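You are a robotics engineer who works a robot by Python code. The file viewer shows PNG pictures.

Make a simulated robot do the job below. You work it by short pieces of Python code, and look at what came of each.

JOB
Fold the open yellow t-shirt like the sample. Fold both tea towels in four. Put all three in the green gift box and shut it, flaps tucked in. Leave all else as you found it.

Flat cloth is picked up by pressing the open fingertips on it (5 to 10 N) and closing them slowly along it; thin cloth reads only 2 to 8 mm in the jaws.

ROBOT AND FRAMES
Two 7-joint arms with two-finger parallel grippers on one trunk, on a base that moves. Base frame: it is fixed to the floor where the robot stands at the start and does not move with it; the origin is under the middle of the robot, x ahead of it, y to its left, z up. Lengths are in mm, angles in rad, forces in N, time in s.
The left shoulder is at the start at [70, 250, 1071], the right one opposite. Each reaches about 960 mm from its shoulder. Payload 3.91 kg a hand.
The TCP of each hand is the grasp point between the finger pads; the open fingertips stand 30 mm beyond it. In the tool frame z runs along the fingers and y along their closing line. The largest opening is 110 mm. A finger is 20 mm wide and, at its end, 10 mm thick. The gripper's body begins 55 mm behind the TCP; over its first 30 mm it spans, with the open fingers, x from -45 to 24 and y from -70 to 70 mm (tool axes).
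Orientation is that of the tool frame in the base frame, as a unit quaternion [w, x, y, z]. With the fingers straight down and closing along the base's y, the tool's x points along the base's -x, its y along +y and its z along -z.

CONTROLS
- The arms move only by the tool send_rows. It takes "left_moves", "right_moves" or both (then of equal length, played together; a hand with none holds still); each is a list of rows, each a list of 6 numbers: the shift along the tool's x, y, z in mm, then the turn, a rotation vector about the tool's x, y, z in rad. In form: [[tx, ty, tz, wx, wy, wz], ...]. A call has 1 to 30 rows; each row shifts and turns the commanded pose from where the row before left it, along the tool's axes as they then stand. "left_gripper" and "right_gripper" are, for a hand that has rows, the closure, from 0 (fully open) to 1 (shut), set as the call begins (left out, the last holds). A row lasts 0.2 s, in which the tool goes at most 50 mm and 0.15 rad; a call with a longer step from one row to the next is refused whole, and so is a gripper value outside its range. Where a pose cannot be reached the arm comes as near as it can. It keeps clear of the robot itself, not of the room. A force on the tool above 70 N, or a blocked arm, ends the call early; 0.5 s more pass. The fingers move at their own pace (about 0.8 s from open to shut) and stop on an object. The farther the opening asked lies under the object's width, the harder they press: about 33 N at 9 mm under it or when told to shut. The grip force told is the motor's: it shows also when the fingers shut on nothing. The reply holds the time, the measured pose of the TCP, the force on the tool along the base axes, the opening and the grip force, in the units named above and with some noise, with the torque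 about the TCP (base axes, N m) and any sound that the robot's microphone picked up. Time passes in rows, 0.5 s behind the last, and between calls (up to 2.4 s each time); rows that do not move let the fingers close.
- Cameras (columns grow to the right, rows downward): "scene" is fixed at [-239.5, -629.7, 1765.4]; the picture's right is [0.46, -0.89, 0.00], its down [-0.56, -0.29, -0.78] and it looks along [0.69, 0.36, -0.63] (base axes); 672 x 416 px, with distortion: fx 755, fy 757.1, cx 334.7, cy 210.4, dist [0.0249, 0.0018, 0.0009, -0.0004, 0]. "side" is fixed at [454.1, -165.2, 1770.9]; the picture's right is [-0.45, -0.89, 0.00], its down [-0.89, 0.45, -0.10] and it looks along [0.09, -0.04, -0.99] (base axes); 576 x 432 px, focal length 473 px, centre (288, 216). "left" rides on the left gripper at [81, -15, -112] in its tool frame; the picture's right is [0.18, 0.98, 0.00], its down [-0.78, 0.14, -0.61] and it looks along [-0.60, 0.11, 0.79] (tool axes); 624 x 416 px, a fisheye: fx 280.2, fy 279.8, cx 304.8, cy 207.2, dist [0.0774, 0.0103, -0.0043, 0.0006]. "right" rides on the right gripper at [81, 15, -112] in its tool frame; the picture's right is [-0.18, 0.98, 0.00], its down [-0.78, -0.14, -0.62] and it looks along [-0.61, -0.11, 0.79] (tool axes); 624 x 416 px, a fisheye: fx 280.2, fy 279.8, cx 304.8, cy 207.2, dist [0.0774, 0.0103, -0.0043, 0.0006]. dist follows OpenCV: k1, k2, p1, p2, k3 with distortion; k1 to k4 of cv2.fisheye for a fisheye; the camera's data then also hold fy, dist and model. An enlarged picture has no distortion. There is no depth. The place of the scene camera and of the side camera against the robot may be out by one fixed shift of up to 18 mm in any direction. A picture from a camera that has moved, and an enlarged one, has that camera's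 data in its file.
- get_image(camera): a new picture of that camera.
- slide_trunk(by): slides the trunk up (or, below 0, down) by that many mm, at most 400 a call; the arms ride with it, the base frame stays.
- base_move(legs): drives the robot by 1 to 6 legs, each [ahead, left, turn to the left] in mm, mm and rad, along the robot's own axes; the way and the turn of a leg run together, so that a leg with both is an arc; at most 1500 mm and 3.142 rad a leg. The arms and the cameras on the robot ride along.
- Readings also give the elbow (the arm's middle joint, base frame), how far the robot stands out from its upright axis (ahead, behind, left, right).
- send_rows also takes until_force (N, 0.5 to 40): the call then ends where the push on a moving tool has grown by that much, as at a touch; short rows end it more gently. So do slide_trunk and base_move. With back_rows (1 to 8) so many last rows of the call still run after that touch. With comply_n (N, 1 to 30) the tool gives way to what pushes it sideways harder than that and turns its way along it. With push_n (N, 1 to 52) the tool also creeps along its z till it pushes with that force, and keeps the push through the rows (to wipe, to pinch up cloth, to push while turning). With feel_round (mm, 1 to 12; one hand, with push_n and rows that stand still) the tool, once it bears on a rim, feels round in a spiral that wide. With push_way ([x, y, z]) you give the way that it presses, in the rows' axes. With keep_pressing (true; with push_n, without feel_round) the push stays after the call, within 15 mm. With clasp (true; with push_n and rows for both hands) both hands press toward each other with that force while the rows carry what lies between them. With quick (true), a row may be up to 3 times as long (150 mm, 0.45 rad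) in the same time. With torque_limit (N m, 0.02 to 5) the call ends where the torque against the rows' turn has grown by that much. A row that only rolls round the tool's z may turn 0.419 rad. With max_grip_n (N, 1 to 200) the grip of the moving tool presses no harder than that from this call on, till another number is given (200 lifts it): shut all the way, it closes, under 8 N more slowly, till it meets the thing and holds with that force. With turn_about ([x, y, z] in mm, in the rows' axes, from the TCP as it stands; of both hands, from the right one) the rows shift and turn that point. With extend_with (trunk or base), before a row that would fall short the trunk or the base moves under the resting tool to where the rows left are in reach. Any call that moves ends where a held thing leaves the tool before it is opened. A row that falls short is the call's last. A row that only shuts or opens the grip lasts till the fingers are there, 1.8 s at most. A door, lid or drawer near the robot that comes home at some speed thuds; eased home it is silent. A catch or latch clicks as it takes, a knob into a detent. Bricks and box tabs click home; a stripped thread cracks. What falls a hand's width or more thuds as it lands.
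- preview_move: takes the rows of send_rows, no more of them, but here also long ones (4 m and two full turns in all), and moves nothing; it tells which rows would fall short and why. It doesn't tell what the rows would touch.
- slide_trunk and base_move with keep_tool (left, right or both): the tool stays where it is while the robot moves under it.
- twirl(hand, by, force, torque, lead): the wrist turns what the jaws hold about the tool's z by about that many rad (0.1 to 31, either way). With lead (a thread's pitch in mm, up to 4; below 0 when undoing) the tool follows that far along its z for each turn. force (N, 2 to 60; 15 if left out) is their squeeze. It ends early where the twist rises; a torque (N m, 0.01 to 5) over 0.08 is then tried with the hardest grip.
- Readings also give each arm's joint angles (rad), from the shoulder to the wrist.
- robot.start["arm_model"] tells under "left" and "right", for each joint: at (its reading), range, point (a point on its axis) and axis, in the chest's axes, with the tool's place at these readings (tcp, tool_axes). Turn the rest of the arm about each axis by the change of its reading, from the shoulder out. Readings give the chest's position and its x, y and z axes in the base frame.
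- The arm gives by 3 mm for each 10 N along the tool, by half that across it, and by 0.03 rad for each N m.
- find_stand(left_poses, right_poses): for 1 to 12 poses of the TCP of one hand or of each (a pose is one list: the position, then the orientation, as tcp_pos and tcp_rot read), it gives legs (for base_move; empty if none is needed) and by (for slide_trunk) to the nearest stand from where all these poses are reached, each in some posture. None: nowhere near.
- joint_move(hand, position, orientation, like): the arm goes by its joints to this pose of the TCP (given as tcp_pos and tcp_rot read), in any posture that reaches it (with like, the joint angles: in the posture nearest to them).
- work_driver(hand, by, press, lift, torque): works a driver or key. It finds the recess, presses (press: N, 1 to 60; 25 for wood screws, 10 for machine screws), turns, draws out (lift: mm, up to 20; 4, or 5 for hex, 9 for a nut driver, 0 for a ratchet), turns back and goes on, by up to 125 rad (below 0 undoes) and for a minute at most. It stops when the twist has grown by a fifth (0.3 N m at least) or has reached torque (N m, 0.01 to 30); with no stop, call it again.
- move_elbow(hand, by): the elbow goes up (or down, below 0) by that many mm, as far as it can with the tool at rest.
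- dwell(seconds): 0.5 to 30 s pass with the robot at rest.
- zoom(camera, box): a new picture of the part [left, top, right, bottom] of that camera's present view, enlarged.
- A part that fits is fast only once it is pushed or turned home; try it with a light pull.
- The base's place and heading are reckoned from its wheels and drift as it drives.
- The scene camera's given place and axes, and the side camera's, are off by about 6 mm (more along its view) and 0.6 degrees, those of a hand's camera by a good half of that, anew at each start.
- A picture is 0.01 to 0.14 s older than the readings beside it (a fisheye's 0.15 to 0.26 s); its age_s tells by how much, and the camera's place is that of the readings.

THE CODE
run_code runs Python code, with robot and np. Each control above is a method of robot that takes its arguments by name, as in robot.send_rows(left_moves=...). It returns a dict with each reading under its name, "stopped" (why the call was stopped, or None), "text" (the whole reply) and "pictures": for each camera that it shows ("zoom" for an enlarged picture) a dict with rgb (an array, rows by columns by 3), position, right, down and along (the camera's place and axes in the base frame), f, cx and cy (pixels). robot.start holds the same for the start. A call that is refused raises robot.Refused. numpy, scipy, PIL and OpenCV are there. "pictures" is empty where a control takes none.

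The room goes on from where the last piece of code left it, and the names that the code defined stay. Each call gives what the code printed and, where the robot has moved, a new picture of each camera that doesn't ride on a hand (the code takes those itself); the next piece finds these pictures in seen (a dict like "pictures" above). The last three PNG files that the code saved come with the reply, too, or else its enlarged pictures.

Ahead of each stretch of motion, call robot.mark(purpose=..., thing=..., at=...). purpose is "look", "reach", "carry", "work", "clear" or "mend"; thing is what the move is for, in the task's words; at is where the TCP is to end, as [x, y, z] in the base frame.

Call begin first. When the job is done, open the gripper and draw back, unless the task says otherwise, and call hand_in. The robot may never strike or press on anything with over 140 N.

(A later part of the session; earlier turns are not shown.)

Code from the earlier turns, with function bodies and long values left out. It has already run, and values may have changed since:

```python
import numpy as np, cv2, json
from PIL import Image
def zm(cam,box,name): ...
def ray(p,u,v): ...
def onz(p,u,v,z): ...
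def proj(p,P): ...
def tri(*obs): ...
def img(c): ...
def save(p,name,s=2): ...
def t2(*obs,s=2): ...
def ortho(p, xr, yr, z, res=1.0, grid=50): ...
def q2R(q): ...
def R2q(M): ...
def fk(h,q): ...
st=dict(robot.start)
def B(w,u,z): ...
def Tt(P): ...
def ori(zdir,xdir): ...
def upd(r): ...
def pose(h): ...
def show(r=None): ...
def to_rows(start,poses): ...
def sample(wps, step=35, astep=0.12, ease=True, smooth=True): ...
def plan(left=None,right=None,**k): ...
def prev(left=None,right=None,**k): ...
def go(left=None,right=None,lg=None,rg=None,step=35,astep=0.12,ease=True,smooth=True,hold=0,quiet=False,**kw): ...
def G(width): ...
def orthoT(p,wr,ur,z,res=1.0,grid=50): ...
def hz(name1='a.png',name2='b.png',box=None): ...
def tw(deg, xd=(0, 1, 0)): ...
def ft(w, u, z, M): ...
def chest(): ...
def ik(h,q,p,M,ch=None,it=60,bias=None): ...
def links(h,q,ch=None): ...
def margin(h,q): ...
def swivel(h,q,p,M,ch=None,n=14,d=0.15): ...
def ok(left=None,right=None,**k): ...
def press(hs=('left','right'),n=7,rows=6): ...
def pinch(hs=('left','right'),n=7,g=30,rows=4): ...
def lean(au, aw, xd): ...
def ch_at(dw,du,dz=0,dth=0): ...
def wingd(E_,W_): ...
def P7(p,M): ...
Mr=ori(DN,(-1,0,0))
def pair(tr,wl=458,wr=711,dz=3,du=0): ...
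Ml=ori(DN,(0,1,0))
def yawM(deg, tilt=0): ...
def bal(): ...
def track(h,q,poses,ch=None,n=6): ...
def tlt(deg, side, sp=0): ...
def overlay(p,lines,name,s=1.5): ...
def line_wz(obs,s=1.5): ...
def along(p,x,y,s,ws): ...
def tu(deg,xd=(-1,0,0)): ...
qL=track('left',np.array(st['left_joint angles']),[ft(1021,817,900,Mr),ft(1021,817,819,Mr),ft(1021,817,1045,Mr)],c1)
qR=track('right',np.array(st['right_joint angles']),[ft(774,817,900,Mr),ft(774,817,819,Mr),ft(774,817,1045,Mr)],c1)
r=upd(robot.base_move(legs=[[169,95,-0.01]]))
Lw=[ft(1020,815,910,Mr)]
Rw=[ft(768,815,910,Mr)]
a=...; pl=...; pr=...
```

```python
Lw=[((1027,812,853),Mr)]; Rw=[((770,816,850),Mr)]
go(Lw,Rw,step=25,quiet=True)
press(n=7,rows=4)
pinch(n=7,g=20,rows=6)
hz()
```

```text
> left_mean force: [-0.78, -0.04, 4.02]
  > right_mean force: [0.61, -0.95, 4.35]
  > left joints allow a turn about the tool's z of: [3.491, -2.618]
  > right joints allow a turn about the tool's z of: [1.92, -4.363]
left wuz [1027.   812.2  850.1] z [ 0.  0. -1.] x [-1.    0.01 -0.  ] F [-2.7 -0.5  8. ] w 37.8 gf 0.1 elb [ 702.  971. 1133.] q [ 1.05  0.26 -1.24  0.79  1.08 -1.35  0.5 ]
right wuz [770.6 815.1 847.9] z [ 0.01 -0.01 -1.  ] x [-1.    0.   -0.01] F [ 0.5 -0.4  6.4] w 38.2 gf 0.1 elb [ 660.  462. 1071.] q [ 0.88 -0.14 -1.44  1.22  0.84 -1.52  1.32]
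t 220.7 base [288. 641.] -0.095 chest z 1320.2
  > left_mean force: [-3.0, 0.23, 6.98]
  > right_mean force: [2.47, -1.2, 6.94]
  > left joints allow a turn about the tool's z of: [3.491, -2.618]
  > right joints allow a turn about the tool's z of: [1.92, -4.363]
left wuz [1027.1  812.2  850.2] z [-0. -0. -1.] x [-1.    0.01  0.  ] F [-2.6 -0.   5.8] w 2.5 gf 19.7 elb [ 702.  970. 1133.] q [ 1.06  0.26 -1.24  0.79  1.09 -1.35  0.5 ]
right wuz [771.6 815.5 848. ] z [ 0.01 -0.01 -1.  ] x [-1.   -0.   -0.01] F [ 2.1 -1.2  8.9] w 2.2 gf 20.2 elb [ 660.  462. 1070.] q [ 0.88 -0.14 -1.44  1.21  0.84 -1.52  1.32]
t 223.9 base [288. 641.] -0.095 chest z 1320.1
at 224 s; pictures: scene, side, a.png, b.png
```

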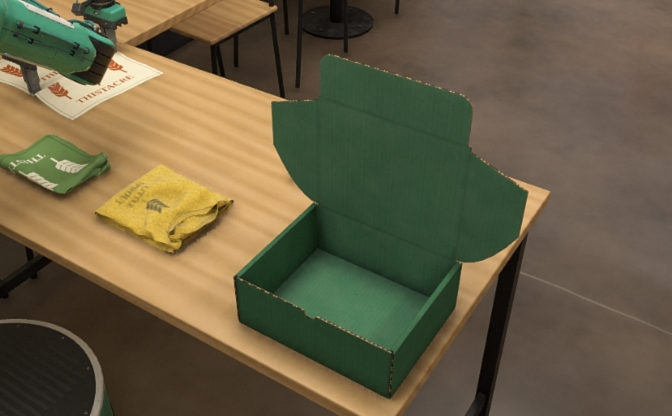

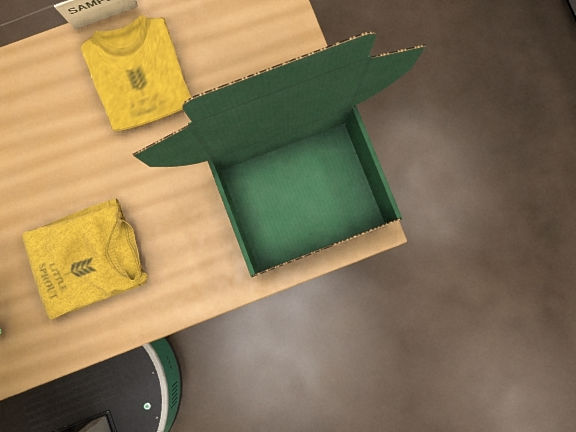

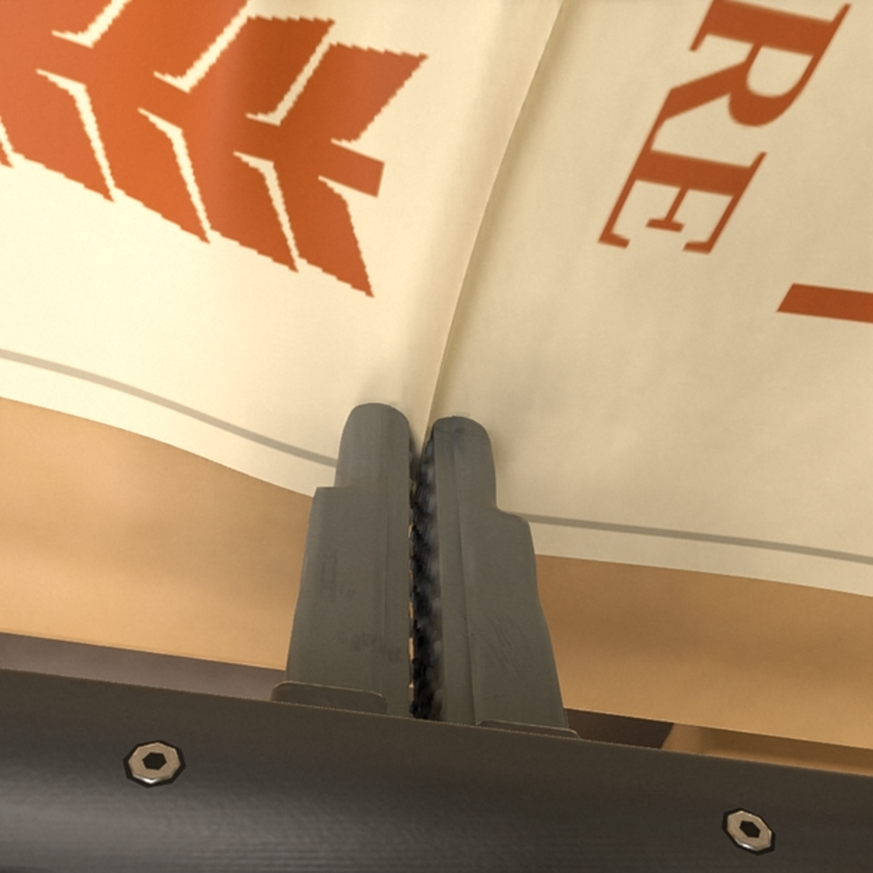

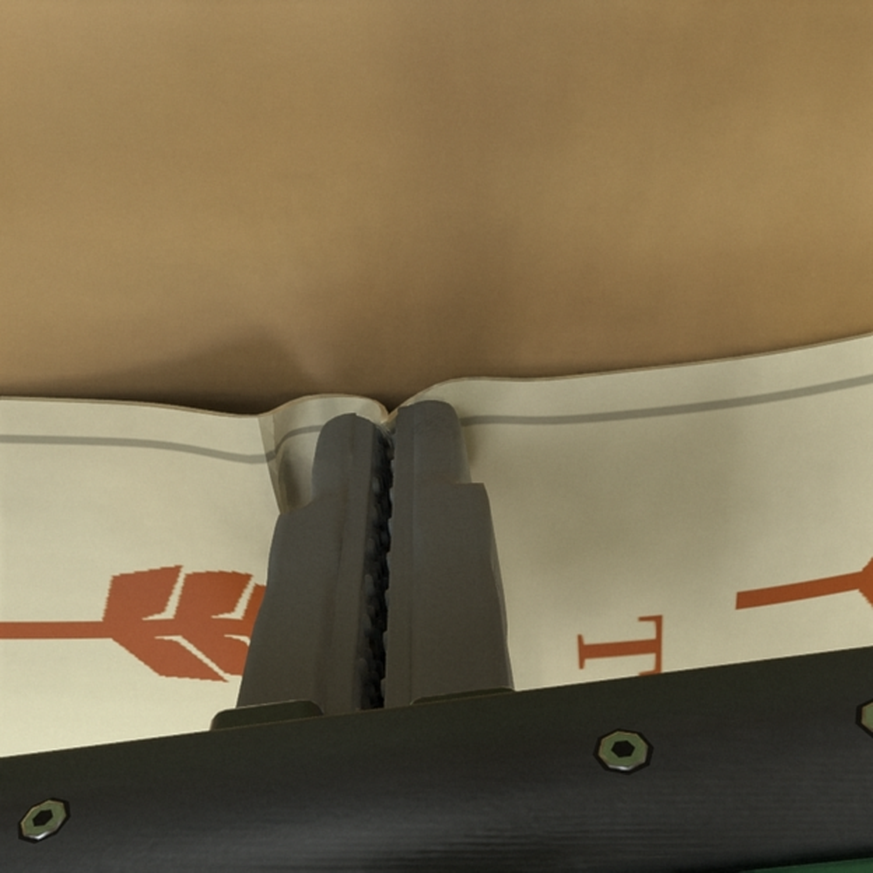

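```python
Lw=[ft(1025,813,880,Mr),ft(1005,820,980,tu(4)),ft(940,845,1038,tu(10)),ft(846,865,1040,tu(12))]
Rw=[ft(771,815,878,Mr),ft(751,821,978,tu(4)),ft(686,845,1036,tu(10)),ft(592,865,1038,tu(12))]
if ok(Lw,Rw,step=32):
    robot.mark(purpose='work',thing='white tea towel, first fold',at=list(B(403,665,856)))
    go(Lw,Rw,step=32)
    pl=img('left'); pr=img('right')
    Image.fromarray(np.vstack([np.array(Image.fromarray(pl['rgb']).resize((1248,832),Image.LANCZOS)),np.array(Image.fromarray(pr['rgb']).resize((1248,832),Image.LANCZOS))])).save('c.png')
```

```text
12 rows: every row is in reach
  > left joints allow a turn about the tool's z of: [4.014, -1.92]
  > right joints allow a turn about the tool's z of: [1.222, -5.061]
left wuz [ 844.4  857.2 1064.4] z [ 0.    0.21 -0.98] x [-1.   -0.01 -0.  ] F [-1.6 -0.3 -0.6] w 2.5 gf 20.5 elb [ 660. 1139. 1243.] q [ 1.31  0.73 -1.41  1.86  1.28 -1.8   1.12]
right wuz [ 593.   858.3 1064.8] z [ 0.    0.21 -0.98] x [-1.  0.  0.] F [ 2.2  0.  -0.4] w 2.2 gf 20.0 elb [ 700.  483. 1138.] q [ 1.08 -0.19 -1.44  1.86  1.07 -1.71  1.93]
t 226.8 base [288. 641.] -0.095 chest z 1319.6
at 228 s; pictures: scene, side, c.png
```

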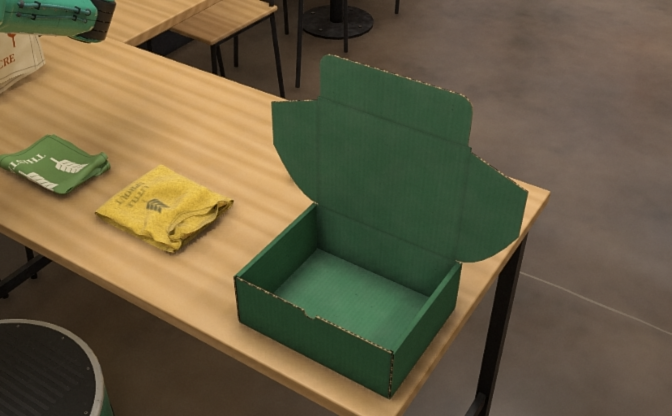

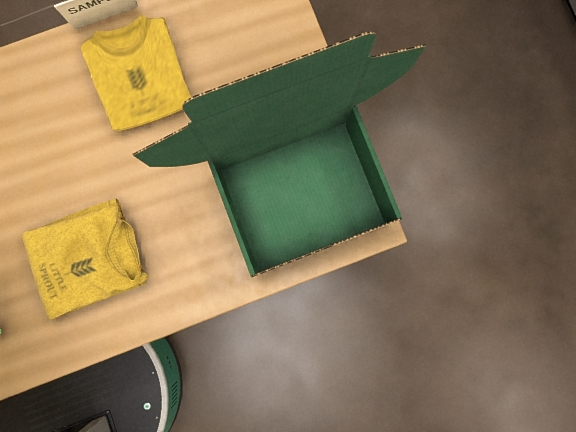

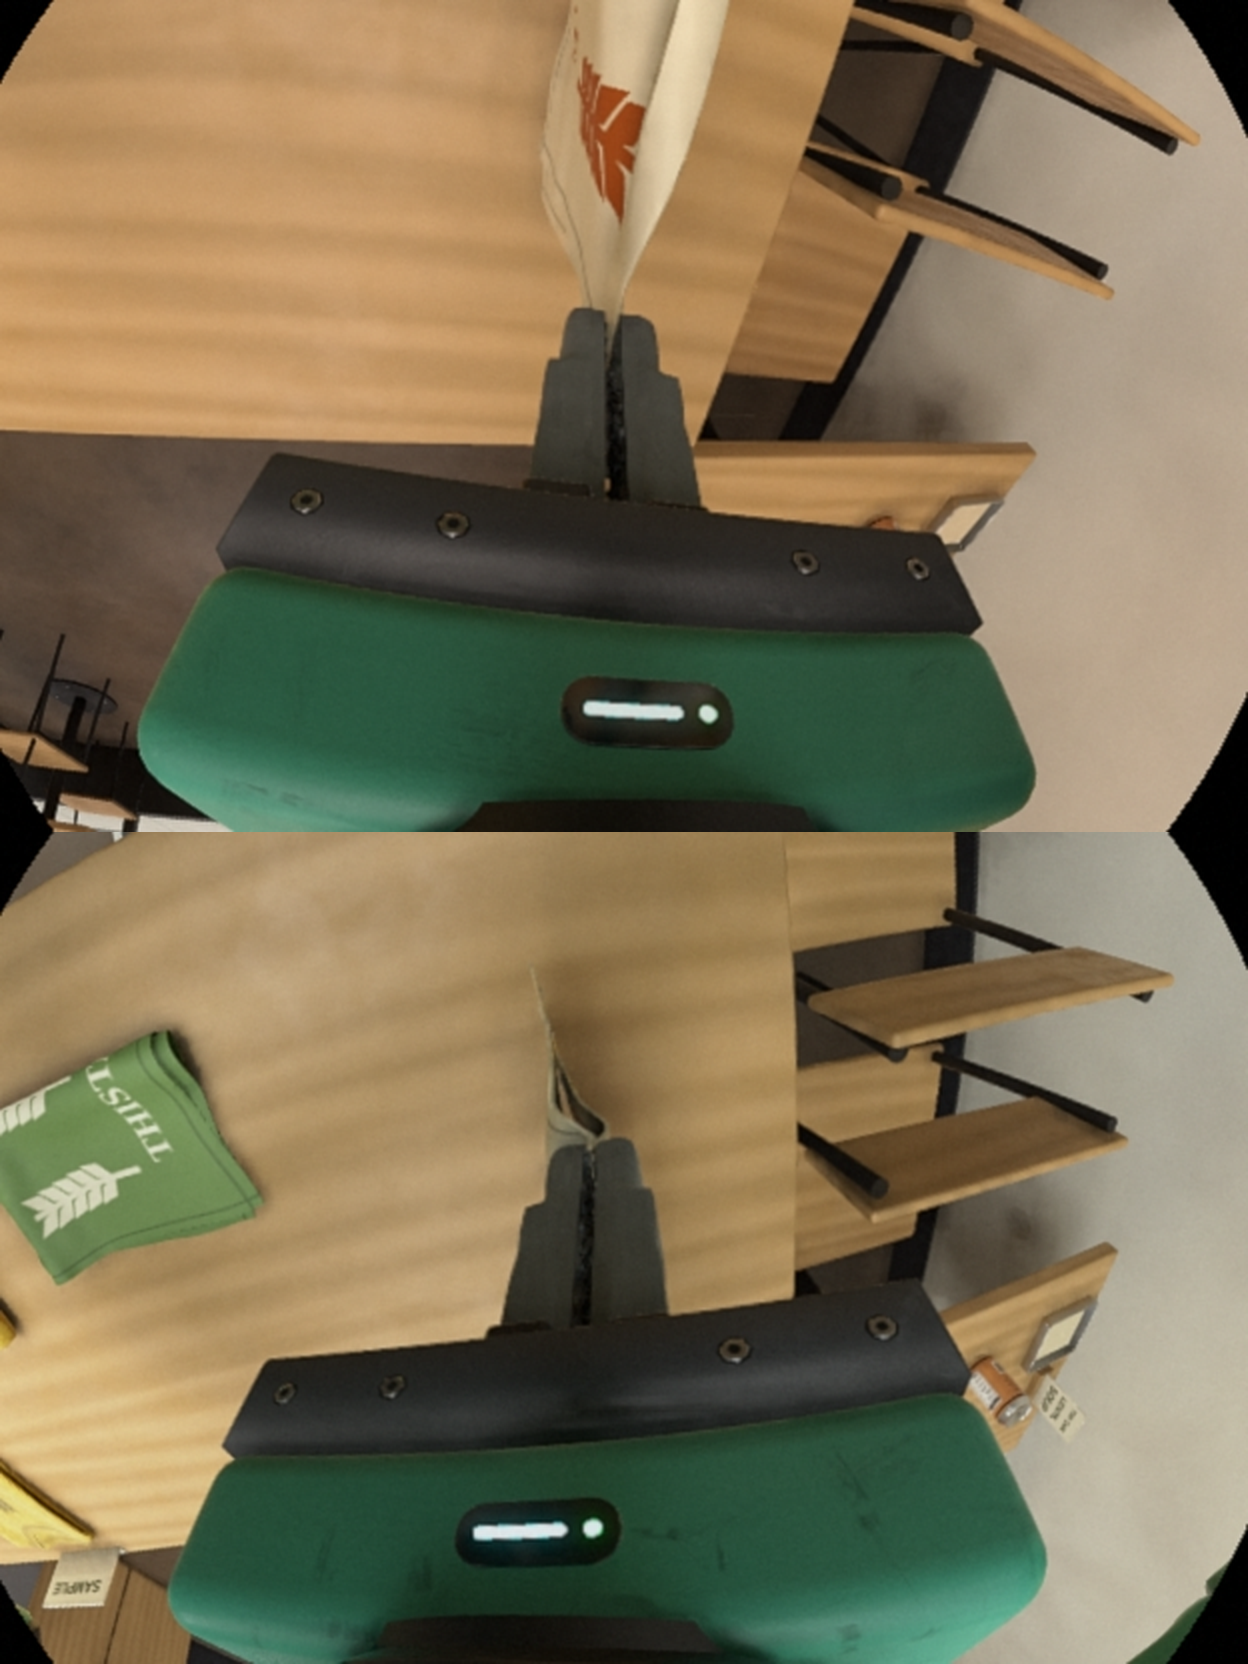

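```python
for a,b in(((1198,140),(1172,978-832)),((1112,292),(1128,1138-832)),((880,212),(875,1218-832))):
    X,e=t2((pl,*a),(pr,*b)); print(Tt(X).round(),e)
zm('scene',[0,20,110,130],'a.png')
p=robot.zoom(camera='right',box=[220,40,360,190])['pictures']['zoom']; save(p,'b.png',1.4)
o,d=ray(pr,533/2,(965-832)/2); o=Tt(o); d=Tt(d)
for z in(820,830,840): print((o+d*(z-o[2])/d[2]).round())
```

```text
[ 649. 1549.  805.] [2.8, 2.8]
[ 854. 1545.  803.] [1.5, 1.5]
[ 840. 1127.  816.] [1.1, 1.1]
[562. 868. 820.]
[561. 868. 830.]
[559. 867. 840.]
at 228 s; pictures: a.png, b.png
```

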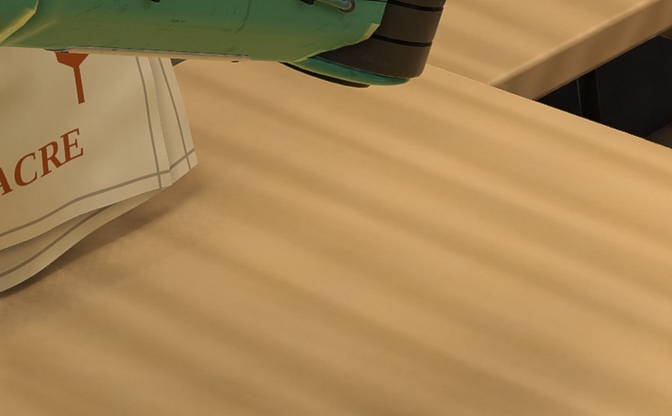

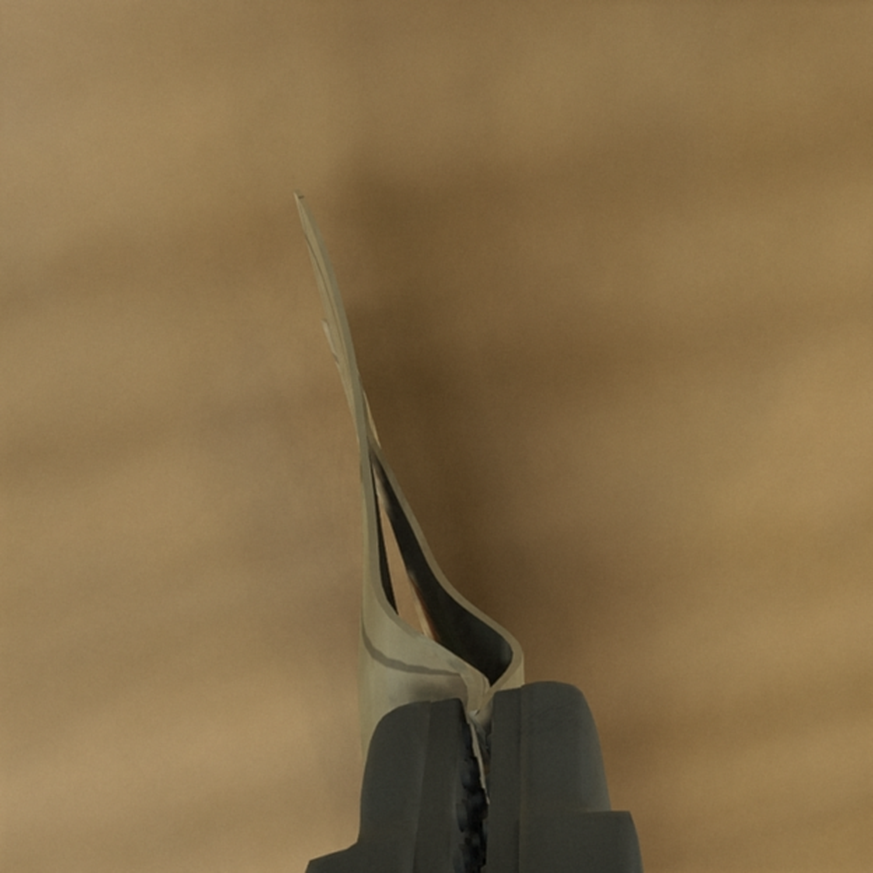

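```python
r=upd(robot.base_move(legs=[[-188,50,0]])); show(r)
pl=img('left'); pr=img('right')
a=orthoT(pr,(300,720),(560,1080),817,0.5,20); save(a,'a.png',1.0) if not isinstance(a,Image.Image) else a.save('a.png')
Image.fromarray(np.vstack([np.array(Image.fromarray(pl['rgb']).resize((1248,832),Image.LANCZOS)),np.array(Image.fromarray(pr['rgb']).resize((1248,832),Image.LANCZOS))])).save('c.png')
```

```text
left wuz [ 659.9  908.7 1065.7] z [ 0.    0.21 -0.98] x [-1.   -0.01 -0.01] F [-2.  -0.1 -0.5] w 2.5 gf 20.1 elb [ 476. 1191. 1243.] q [ 1.31  0.73 -1.41  1.87  1.28 -1.8   1.12]
right wuz [ 408.2  909.2 1065.3] z [-0.    0.21 -0.98] x [-1.  0.  0.] F [ 2.  -0.2  0. ] w 2.2 gf 20.6 elb [ 517.  533. 1137.] q [ 1.07 -0.19 -1.44  1.87  1.06 -1.71  1.93]
t 230.0 base [102. 695.] -0.096 chest z 1319.7
at 231 s; pictures: scene, side, a.png, c.png
```

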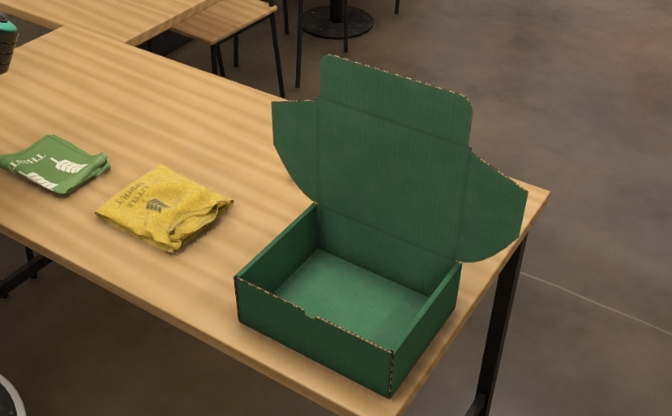

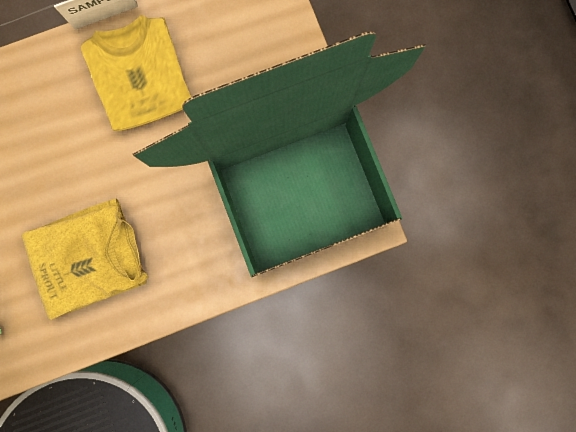

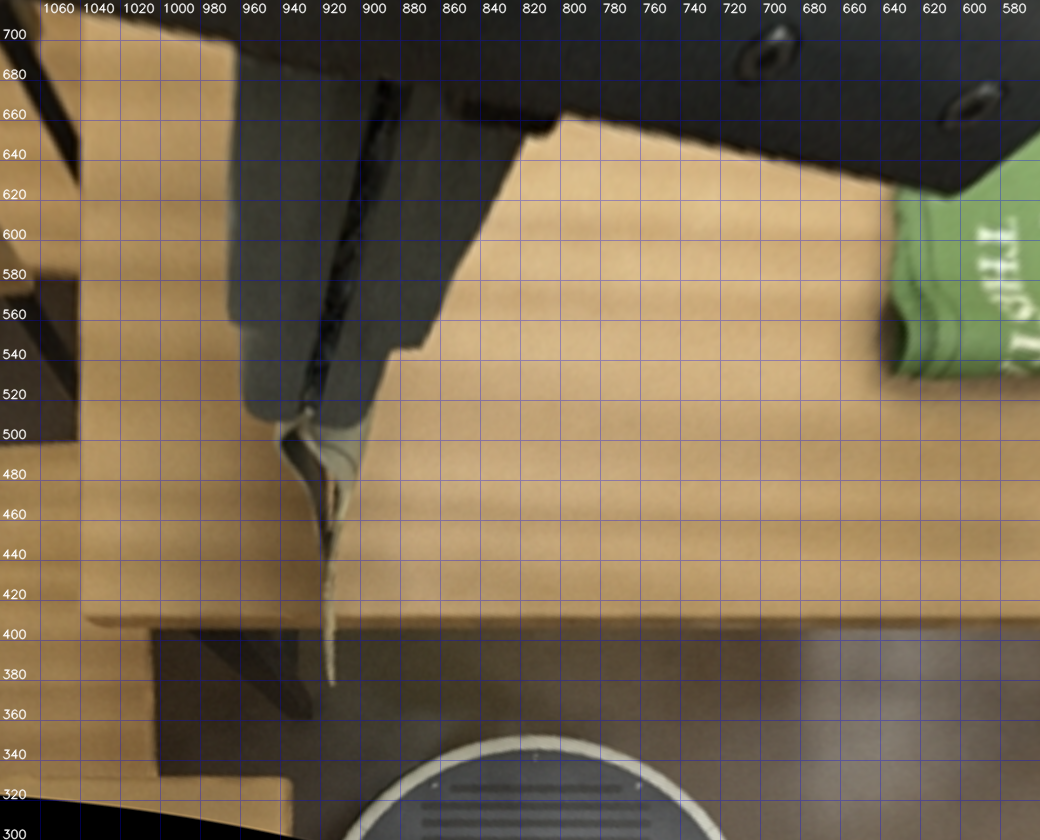

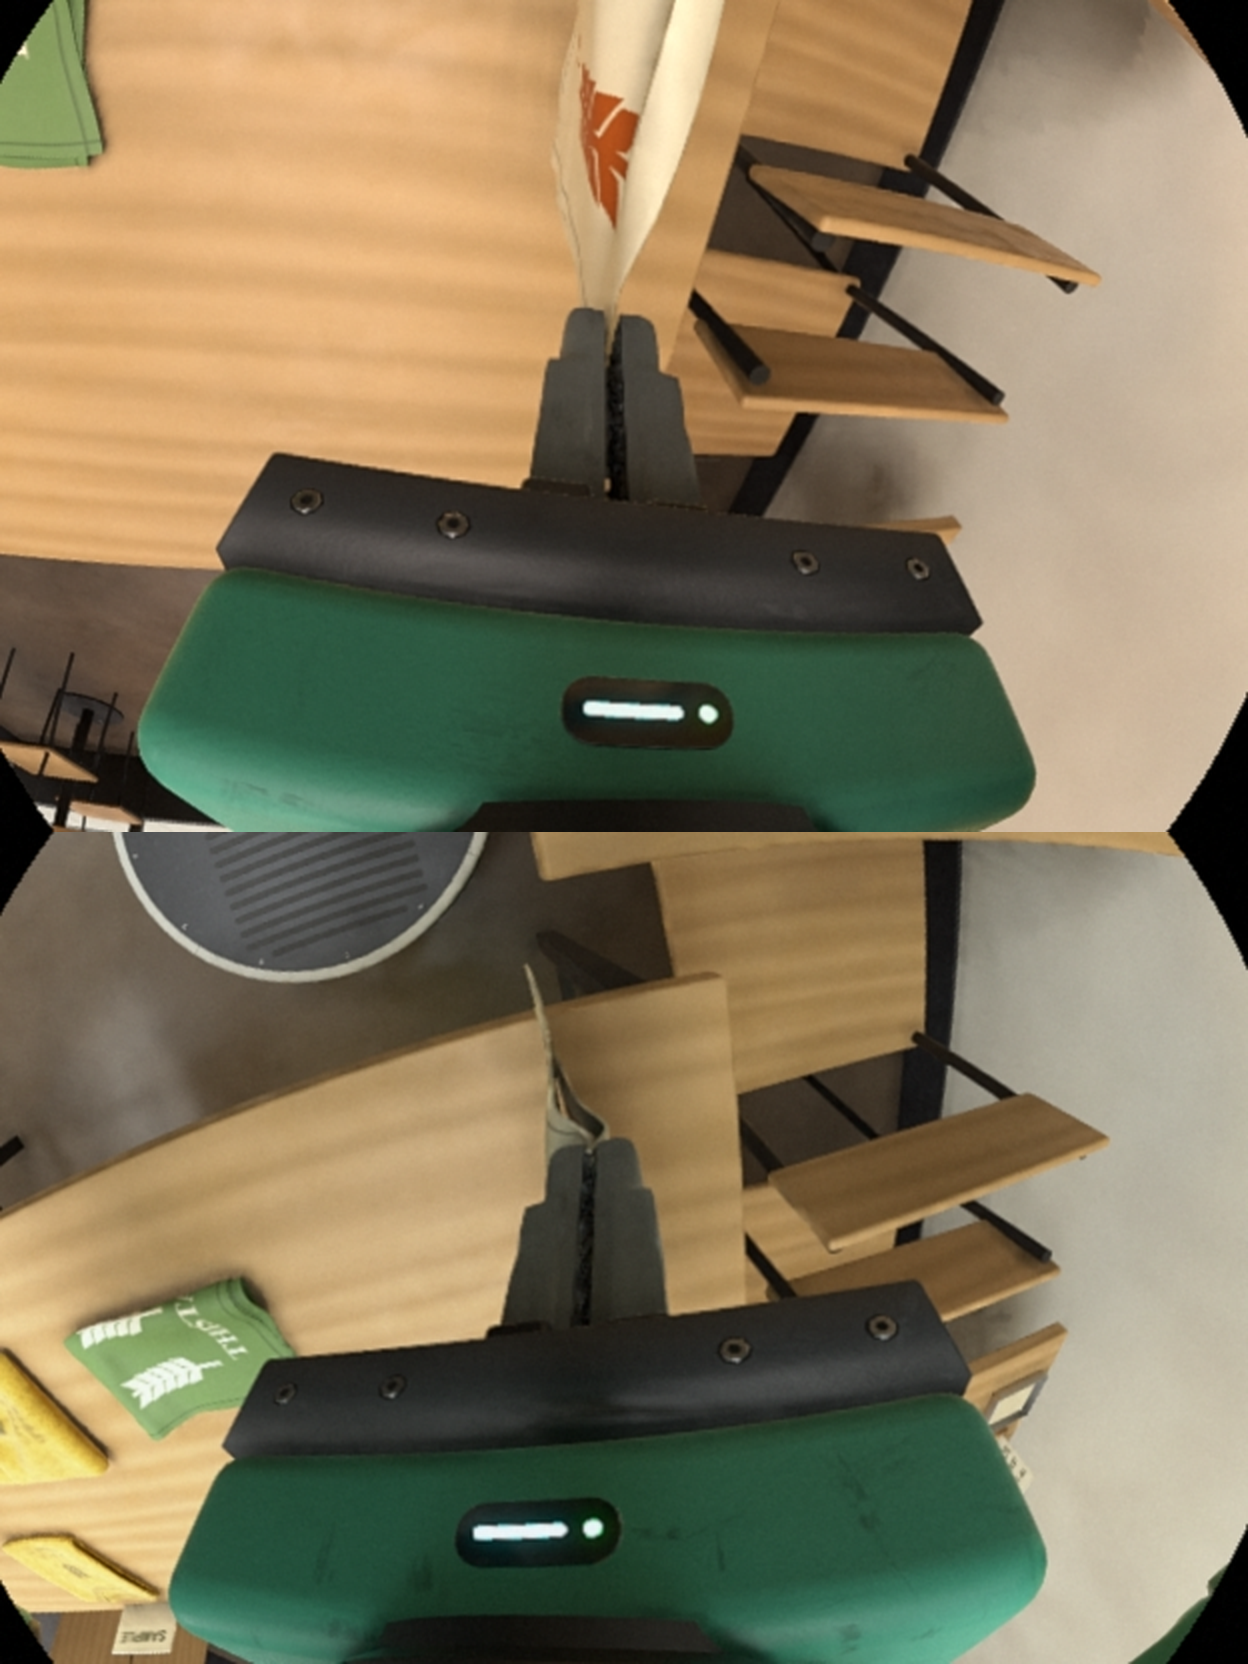

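```python
def lay(w,du,dz,aw=0):
    return [ft(w,890+du*0.3,1012+dz,lean(16,aw*0.3,(-1,0,0))),ft(w,830+du*0.6,950+dz,lean(26,aw*0.6,(-1,0,0))),ft(w,760+du,885+dz,lean(37,aw,(-1,0,0))),ft(w,712+du,846+dz,lean(42,aw,(-1,0,0))),ft(w,680+du,832+dz,lean(43,aw,(-1,0,0)))]
Lw=lay(658,-4,1,8); Rw=lay(407,0,0)
if ok(Lw,Rw,step=28):
    go(Lw,Rw,step=28)
    pl=img('left'); pr=img('right')
    Image.fromarray(np.vstack([np.array(Image.fromarray(pl['rgb']).resize((1248,832),Image.LANCZOS)),np.array(Image.fromarray(pr['rgb']).resize((1248,832),Image.LANCZOS))])).save('c.png')
```

```text
13 rows: every row is in reach
  > left joints allow a turn about the tool's z of: [4.363, -1.92]
  > right joints allow a turn about the tool's z of: [2.793, -6.109]
left wuz [656.6 655.3 853.7] z [ 0.1   0.68 -0.73] x [-0.99  0.07 -0.07] F [-0.6  0.  -0.9] w 2.5 gf 20.4 elb [ 529.  841. 1159.] q [ 1.17 -0.2  -1.95  0.99  1.08 -1.82  1.3 ]
right wuz [408.  659.  852.8] z [ 0.    0.68 -0.73] x [-1.  0. -0.] F [ 0.4 -0.5  0.1] w 2.1 gf 20.6 elb [ 362.  174. 1084.] q [ 0.68  0.77 -1.65  2.13  0.74 -0.62  1.43]
t 235.6 base [102. 695.] -0.096 chest z 1319.0
at 236 s; pictures: scene, side, c.png
```

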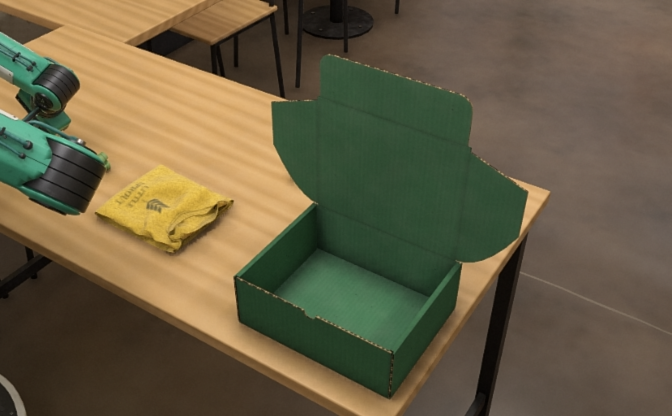

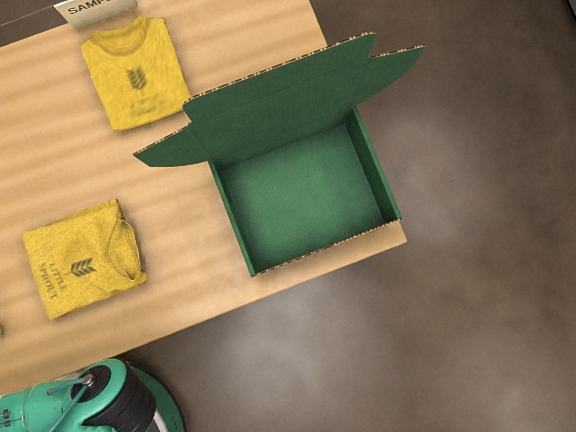

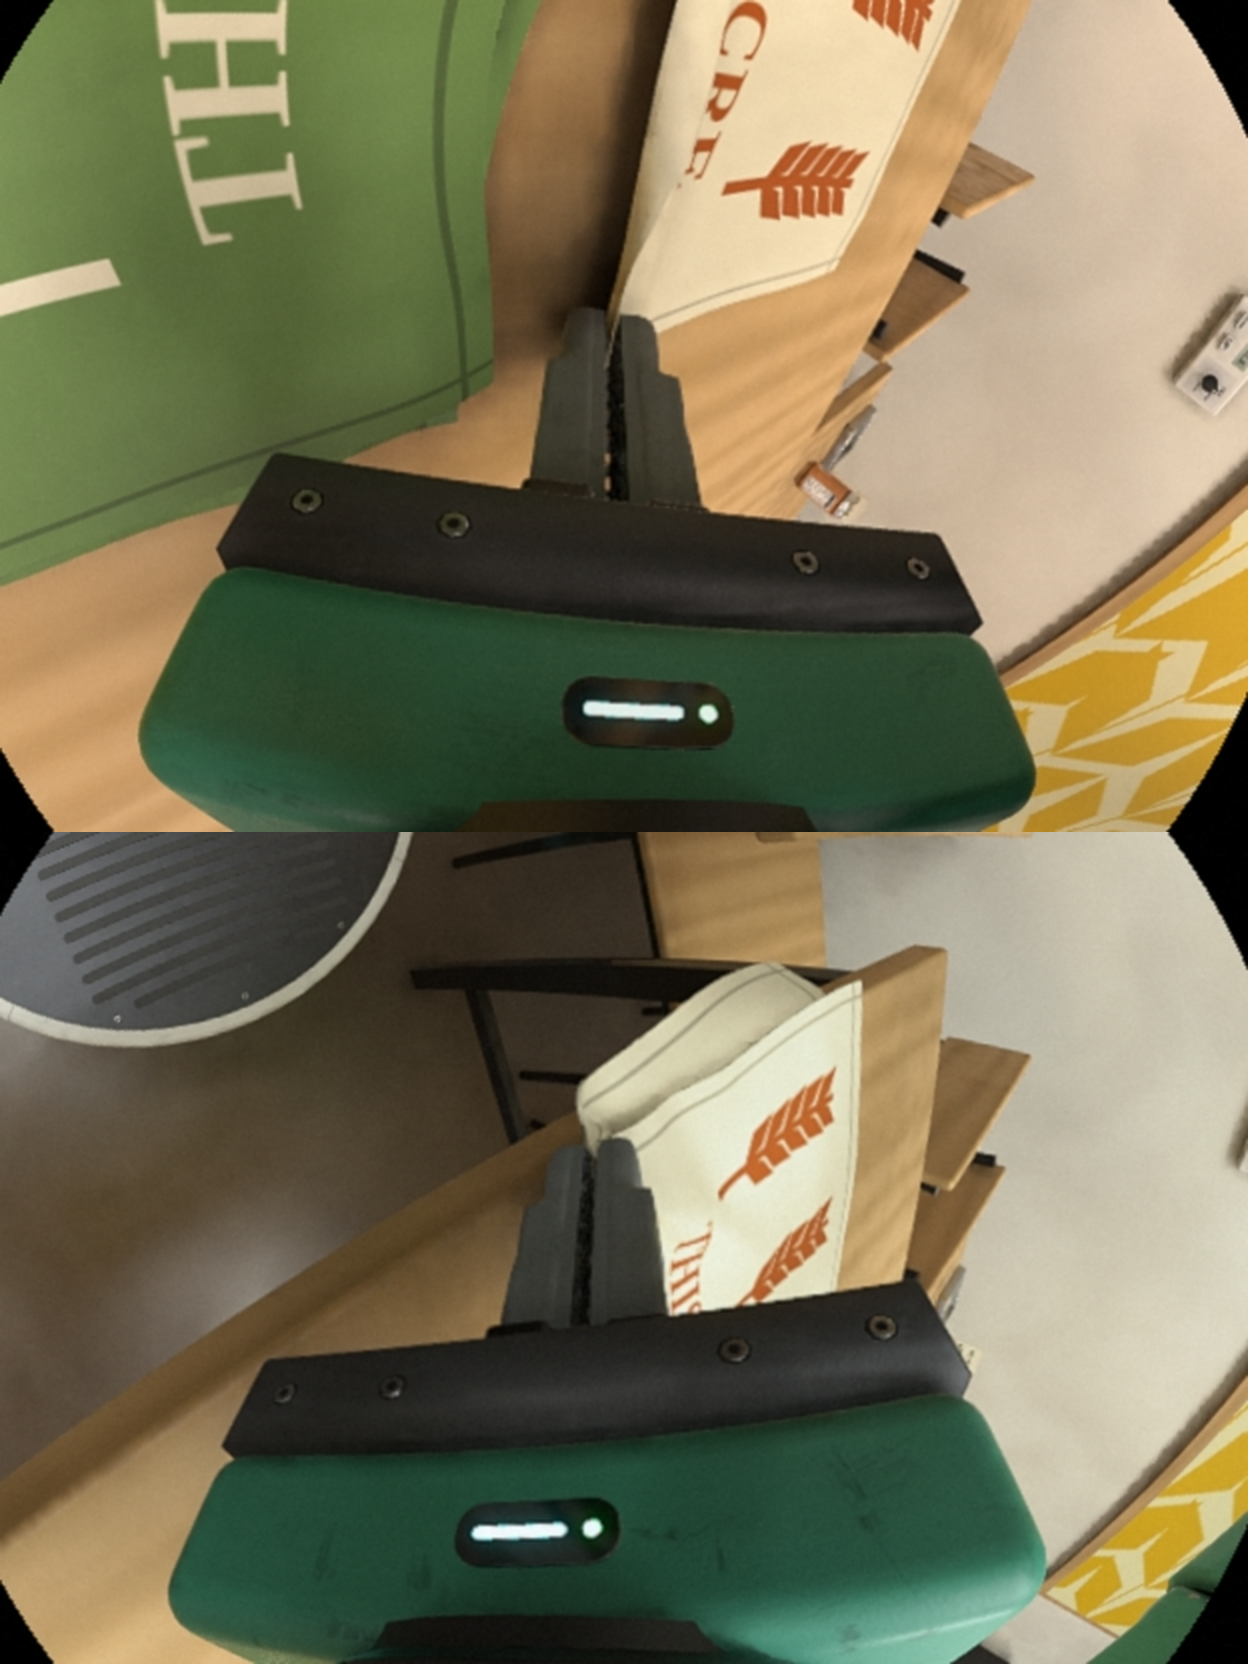

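```python
a=orthoT(pr,(340,720),(600,960),821,0.4,20); save(a,'a.png',1.0) if not isinstance(a,Image.Image) else a.save('a.png')
a=orthoT(pl,(400,780),(600,960),821,0.4,20); save(a,'b.png',1.0) if not isinstance(a,Image.Image) else a.save('b.png')
p=robot.zoom(camera='right',box=[270,40,450,200])['pictures']['zoom']; save(p,'c.png',1.5)
```

```text
at 236 s; pictures: a.png, b.png, c.png
```

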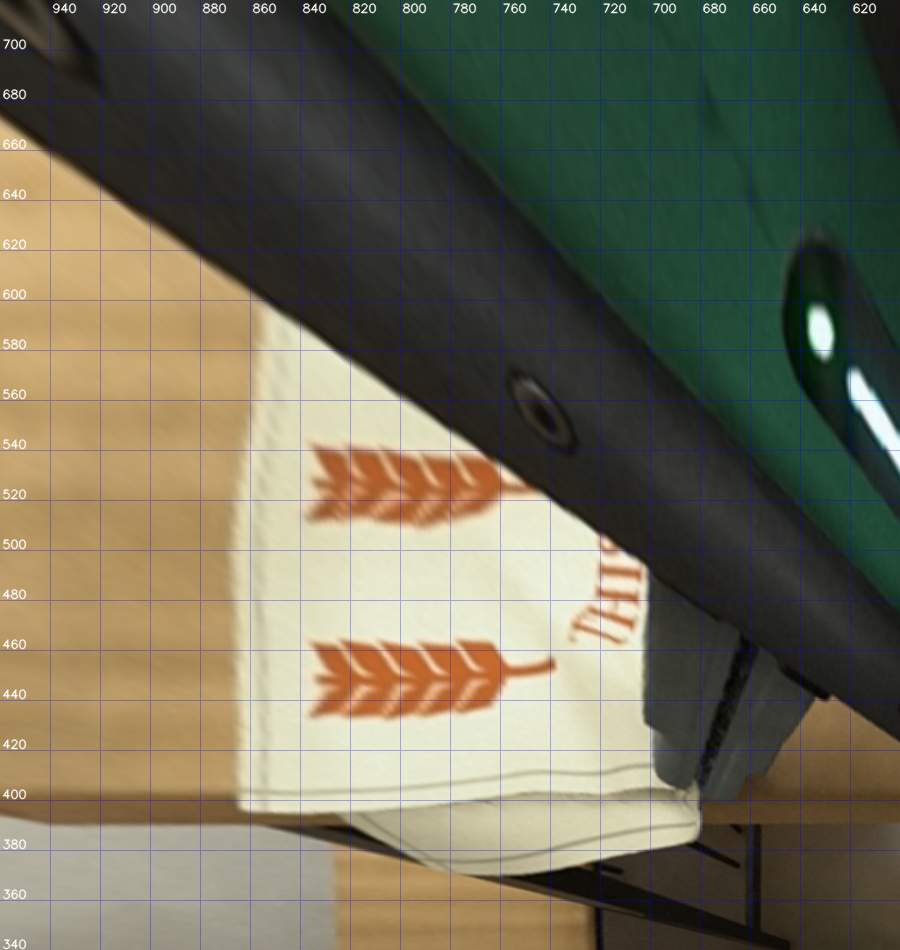

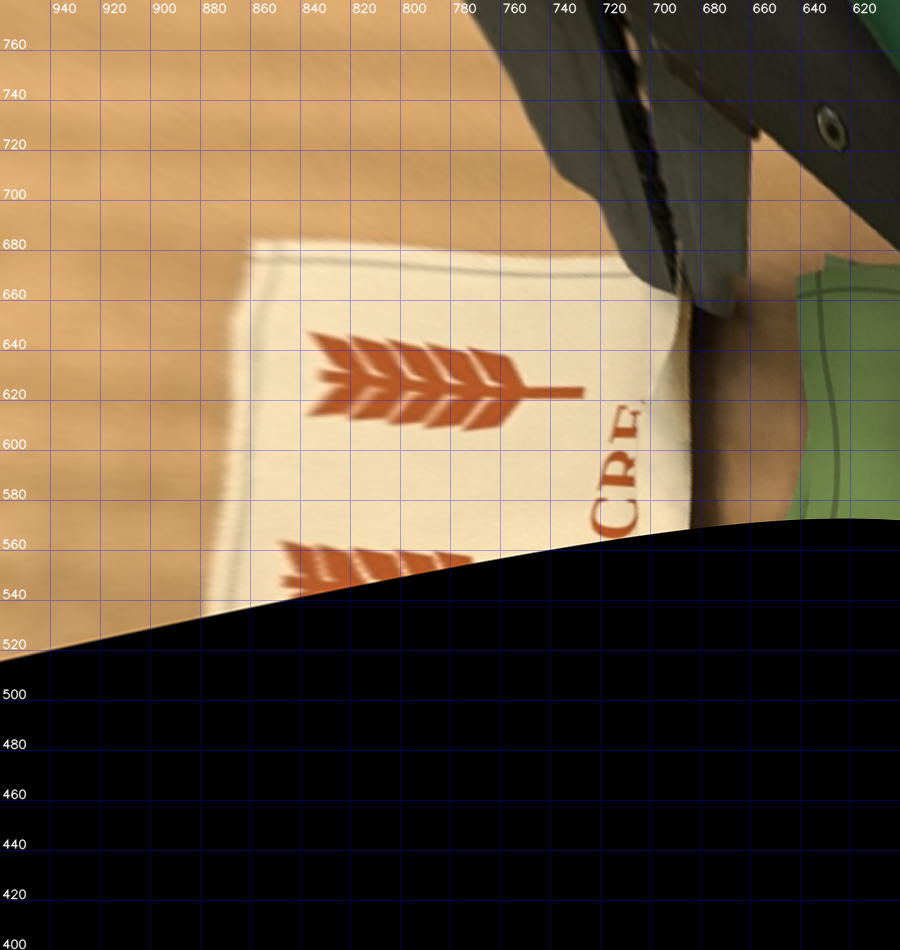

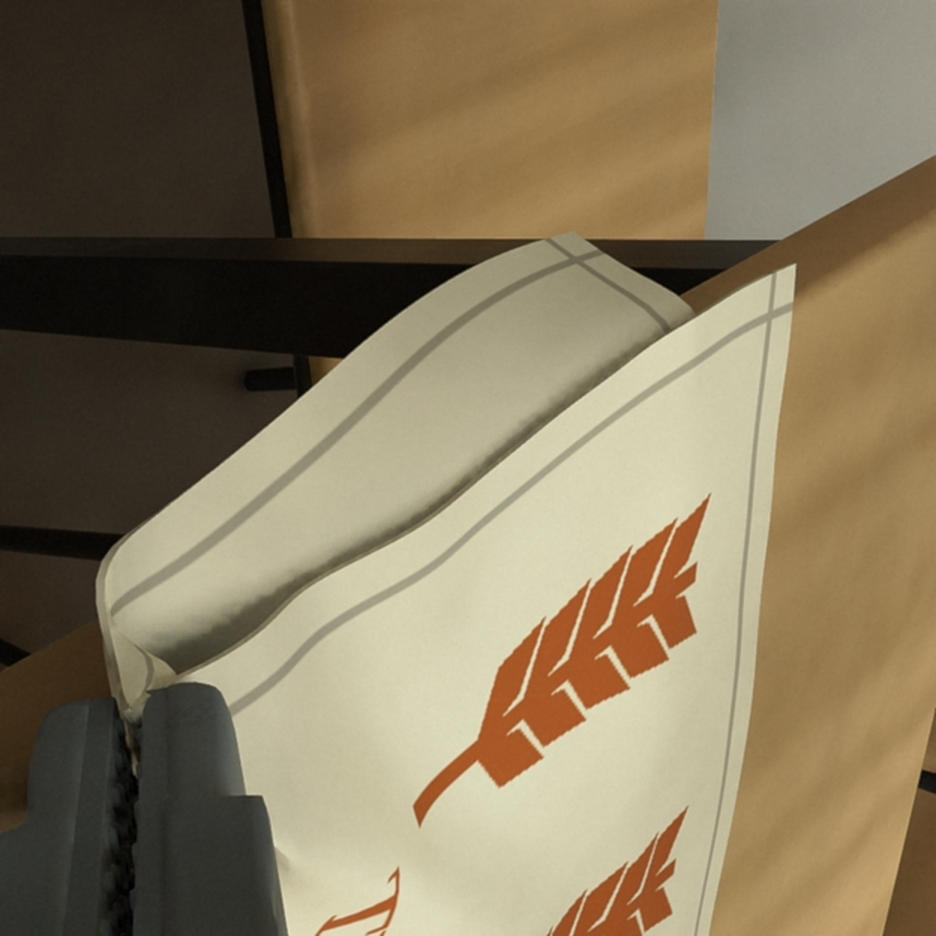

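```python
for dw,du in((0,0),(-40,40)):
    print('--- base shift',dw,du)
    c2=ch_at(dw,du)
    track('left',np.array(st['left_joint angles']),[ft(650,660,880,lean(35,5,(-1,0,0))),ft(520,830,930,yawM(70)),ft(440,858,820,Ml),ft(370,820,830,tlt(72,'left',3)),ft(413,840,826,tlt(72,'left',3)),ft(460,840,892,tlt(8,'left',3)),ft(640,840,835,tlt(-40,'left',3))],c2)
    track('right',np.array(st['right_joint angles']),[ft(405,660,880,lean(35,0,(-1,0,0))),ft(385,670,880,tlt(20,'right',3)),ft(370,685,830,tlt(72,'right',3)),ft(413,685,826,tlt(72,'right',3)),ft(460,685,892,tlt(8,'right',3)),ft(640,685,835,tlt(-40,'right',3))],c2)
```

```text
--- base shift 0 0
left [648. 643. 905.] q [ 1.23 -0.12 -1.84  1.17  1.15 -1.83  1.36] m 0.18 E [ 547.  872. 1184.] W [ 634.  534. 1060.] e 0.0
left [520. 830. 960.] q [ 1.38  0.71 -1.88  2.16  1.2  -1.3   0.3 ] m 0.35 E [ 486. 1184. 1255.] W [ 520.  830. 1150.] e 0.0
left [440. 858. 850.] q [ 1.2   0.73 -2.09  2.18  0.85 -1.16  0.11] m 0.33 E [ 462. 1192. 1199.] W [ 440.  858. 1040.] e 0.0
left [342. 822. 839.] q [ 0.68  0.42 -2.46  2.05 -0.83 -2.1   0.58] m -0.09 E [ 398. 1088. 1022.] W [161. 832. 898.] e 0.0
left [385. 842. 835.] q [ 0.77  0.48 -2.45  2.05 -0.79 -1.99  0.63] m 0.01 E [ 415. 1113. 1050.] W [204. 852. 894.] e 0.0
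left [456. 842. 922.] q [ 1.34  0.74 -2.08  2.33  0.8  -1.22  0.22] m 0.18 E [ 472. 1196. 1239.] W [ 429.  852. 1110.] e 0.0
left [659. 842. 858.] q [ 1.27  0.34 -1.95  1.04  2.06 -1.53 -0.95] m 0.48 E [ 540. 1054. 1199.] W [ 781.  852. 1003.] e 0.0
right [405. 643. 905.] q [ 0.77  0.79 -1.62  2.28  0.76 -0.87  1.53] m 0.23 E [ 379.  167. 1107.] W [ 405.  534. 1060.] e 0.0
right [375. 668. 908.] q [ 1.18  0.2  -2.14  2.31  0.55 -1.6   0.73] m 0.2 E [ 537.  375. 1159.] W [ 310.  658. 1086.] e 0.0
right [342. 683. 839.] q [ 0.87 -0.2  -2.65  1.89 -0.09 -2.3   0.98] m -0.29 E [ 462.  525. 1054.] W [161. 673. 898.] e 0.0
right [385. 683. 835.] q [ 0.95 -0.16 -2.62  1.88 -0.08 -2.2   0.98] m -0.19 E [ 484.  513. 1076.] W [204. 673. 894.] e 0.0
right [456. 683. 922.] q [ 1.37  0.27 -2.04  2.14  0.95 -1.26  0.47] m 0.37 E [ 556.  348. 1234.] W [ 429.  674. 1110.] e 0.0
right [659. 683. 858.] q [ 1.21  0.04 -1.87  0.81  2.04 -1.57 -0.84] m 0.44 E [ 547.  441. 1172.] W [ 781.  674. 1003.] e 0.0
--- base shift -40 40
left [648. 643. 905.] q [ 1.23 -0.27 -1.84  0.86  1.14 -1.78  1.2 ] m 0.13 E [ 492.  852. 1186.] W [ 634.  534. 1060.] e 0.0
left [520. 830. 960.] q [ 1.36  0.59 -1.81  2.02  1.25 -1.33  0.26] m 0.5 E [ 471. 1185. 1244.] W [ 520.  830. 1150.] e 0.0
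left [440. 858. 850.] q [ 1.2   0.62 -2.01  2.06  0.95 -1.18  0.07] m 0.45 E [ 447. 1196. 1191.] W [ 440.  858. 1040.] e 0.0
left [342. 822. 839.] q [ 0.78  0.3  -2.44  2.01 -0.66 -2.08  0.62] m -0.08 E [ 395. 1085. 1033.] W [161. 832. 898.] e 0.0
left [385. 842. 835.] q [ 0.85  0.37 -2.43  2.   -0.63 -1.98  0.66] m 0.03 E [ 411. 1110. 1060.] W [204. 852. 894.] e 0.0
left [456. 842. 922.] q [ 1.35  0.63 -2.01  2.21  0.91 -1.21  0.19] m 0.3 E [ 461. 1198. 1238.] W [ 429.  852. 1110.] e 0.0
left [659. 842. 858.] q [ 1.23  0.18 -1.88  0.76  2.03 -1.63 -1.02] m 0.38 E [ 508. 1029. 1180.] W [ 781.  852. 1003.] e 0.0
right [405. 643. 905.] q [ 0.88  0.89 -1.65  2.22  0.95 -0.77  1.37] m 0.29 E [ 339.  180. 1147.] W [ 405.  534. 1060.] e 0.0
right [375. 668. 908.] q [ 1.22  0.37 -2.13  2.33  0.53 -1.5   0.6 ] m 0.18 E [ 487.  347. 1181.] W [ 310.  658. 1086.] e 0.0
right [342. 683. 839.] q [ 0.9   0.01 -2.58  1.95 -0.3  -2.2   0.85] m -0.2 E [ 437.  484. 1057.] W [161. 673. 898.] e 0.0
right [385. 683. 835.] q [ 0.97  0.04 -2.55  1.93 -0.28 -2.1   0.86] m -0.09 E [ 455.  472. 1078.] W [204. 673. 894.] e 0.0
right [456. 683. 922.] q [ 1.42  0.4  -2.06  2.12  0.98 -1.19  0.33] m 0.39 E [ 505.  340. 1252.] W [ 429.  674. 1110.] e 0.0
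right [659. 683. 858.] q [ 1.21  0.01 -1.9   0.62  2.07 -1.64 -1.  ] m 0.37 E [ 508.  490. 1173.] W [ 781.  674. 1003.] e 0.0
at 236 s; pictures: none, as the robot has not moved
```

```python
ML0=lean(43,8,(-1,0,0)); MR0=lean(43,0,(-1,0,0))
L1=[ft(659,676,838,ML0)]; R1=[ft(408,680,837,MR0)]
Lw=[ft(656,656,853,ML0),ft(640,670,905,lean(25,4,(-1,0.3,0))),ft(545,808,925,Ml)]
Rw=[ft(408,660,852,MR0),ft(412,650,895,lean(28,0,(-1,-0.3,0))),ft(450,645,905,tlt(20,'right',3))]
if ok(L1+Lw,R1+Rw,step=35,astep=0.14):
    robot.mark(purpose='clear',thing='white tea towel',at=list(B(545,808,955)))
    go(L1,R1,lg=G(17),rg=G(17),step=3,quiet=True)
    go(Lw,Rw,step=35,astep=0.14)
    pl=img('left'); pr=img('right')
    a=orthoT(pl,(340,720),(600,960),820,0.4,20); save(a,'a.png',1.0) if not isinstance(a,Image.Image) else a.save('a.png')
    Image.fromarray(np.vstack([np.array(Image.fromarray(pl['rgb']).resize((1248,832),Image.LANCZOS)),np.array(Image.fromarray(pr['rgb']).resize((1248,832),Image.LANCZOS))])).save('c.png')
```

```text
16 rows: every row is in reach
  > left joints allow a turn about the tool's z of: [2.967, -3.491]
  > right joints allow a turn about the tool's z of: [4.189, -4.189]
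left wuz [545.6 808.  955.9] z [-0. -0. -1.] x [ 0.  1. -0.] F [ 0.2 -0.1 -0.1] w 16.6 gf 0.1 elb [ 501. 1161. 1252.] q [ 1.38  0.64 -1.86  2.08  1.23 -1.3  -0.06]
right wuz [439.4 643.9 933.6] z [ 0.34  0.05 -0.94] x [ 0.02 -1.   -0.05] F [0.1 0.  0. ] w 17.1 gf 0.0 elb [ 541.  321. 1213.] q [ 1.31  0.34 -2.09  2.32  0.64 -1.48  0.59]
t 241.1 base [102. 695.] -0.096 chest z 1319.5
at 241 s; pictures: scene, side, a.png, c.png
```

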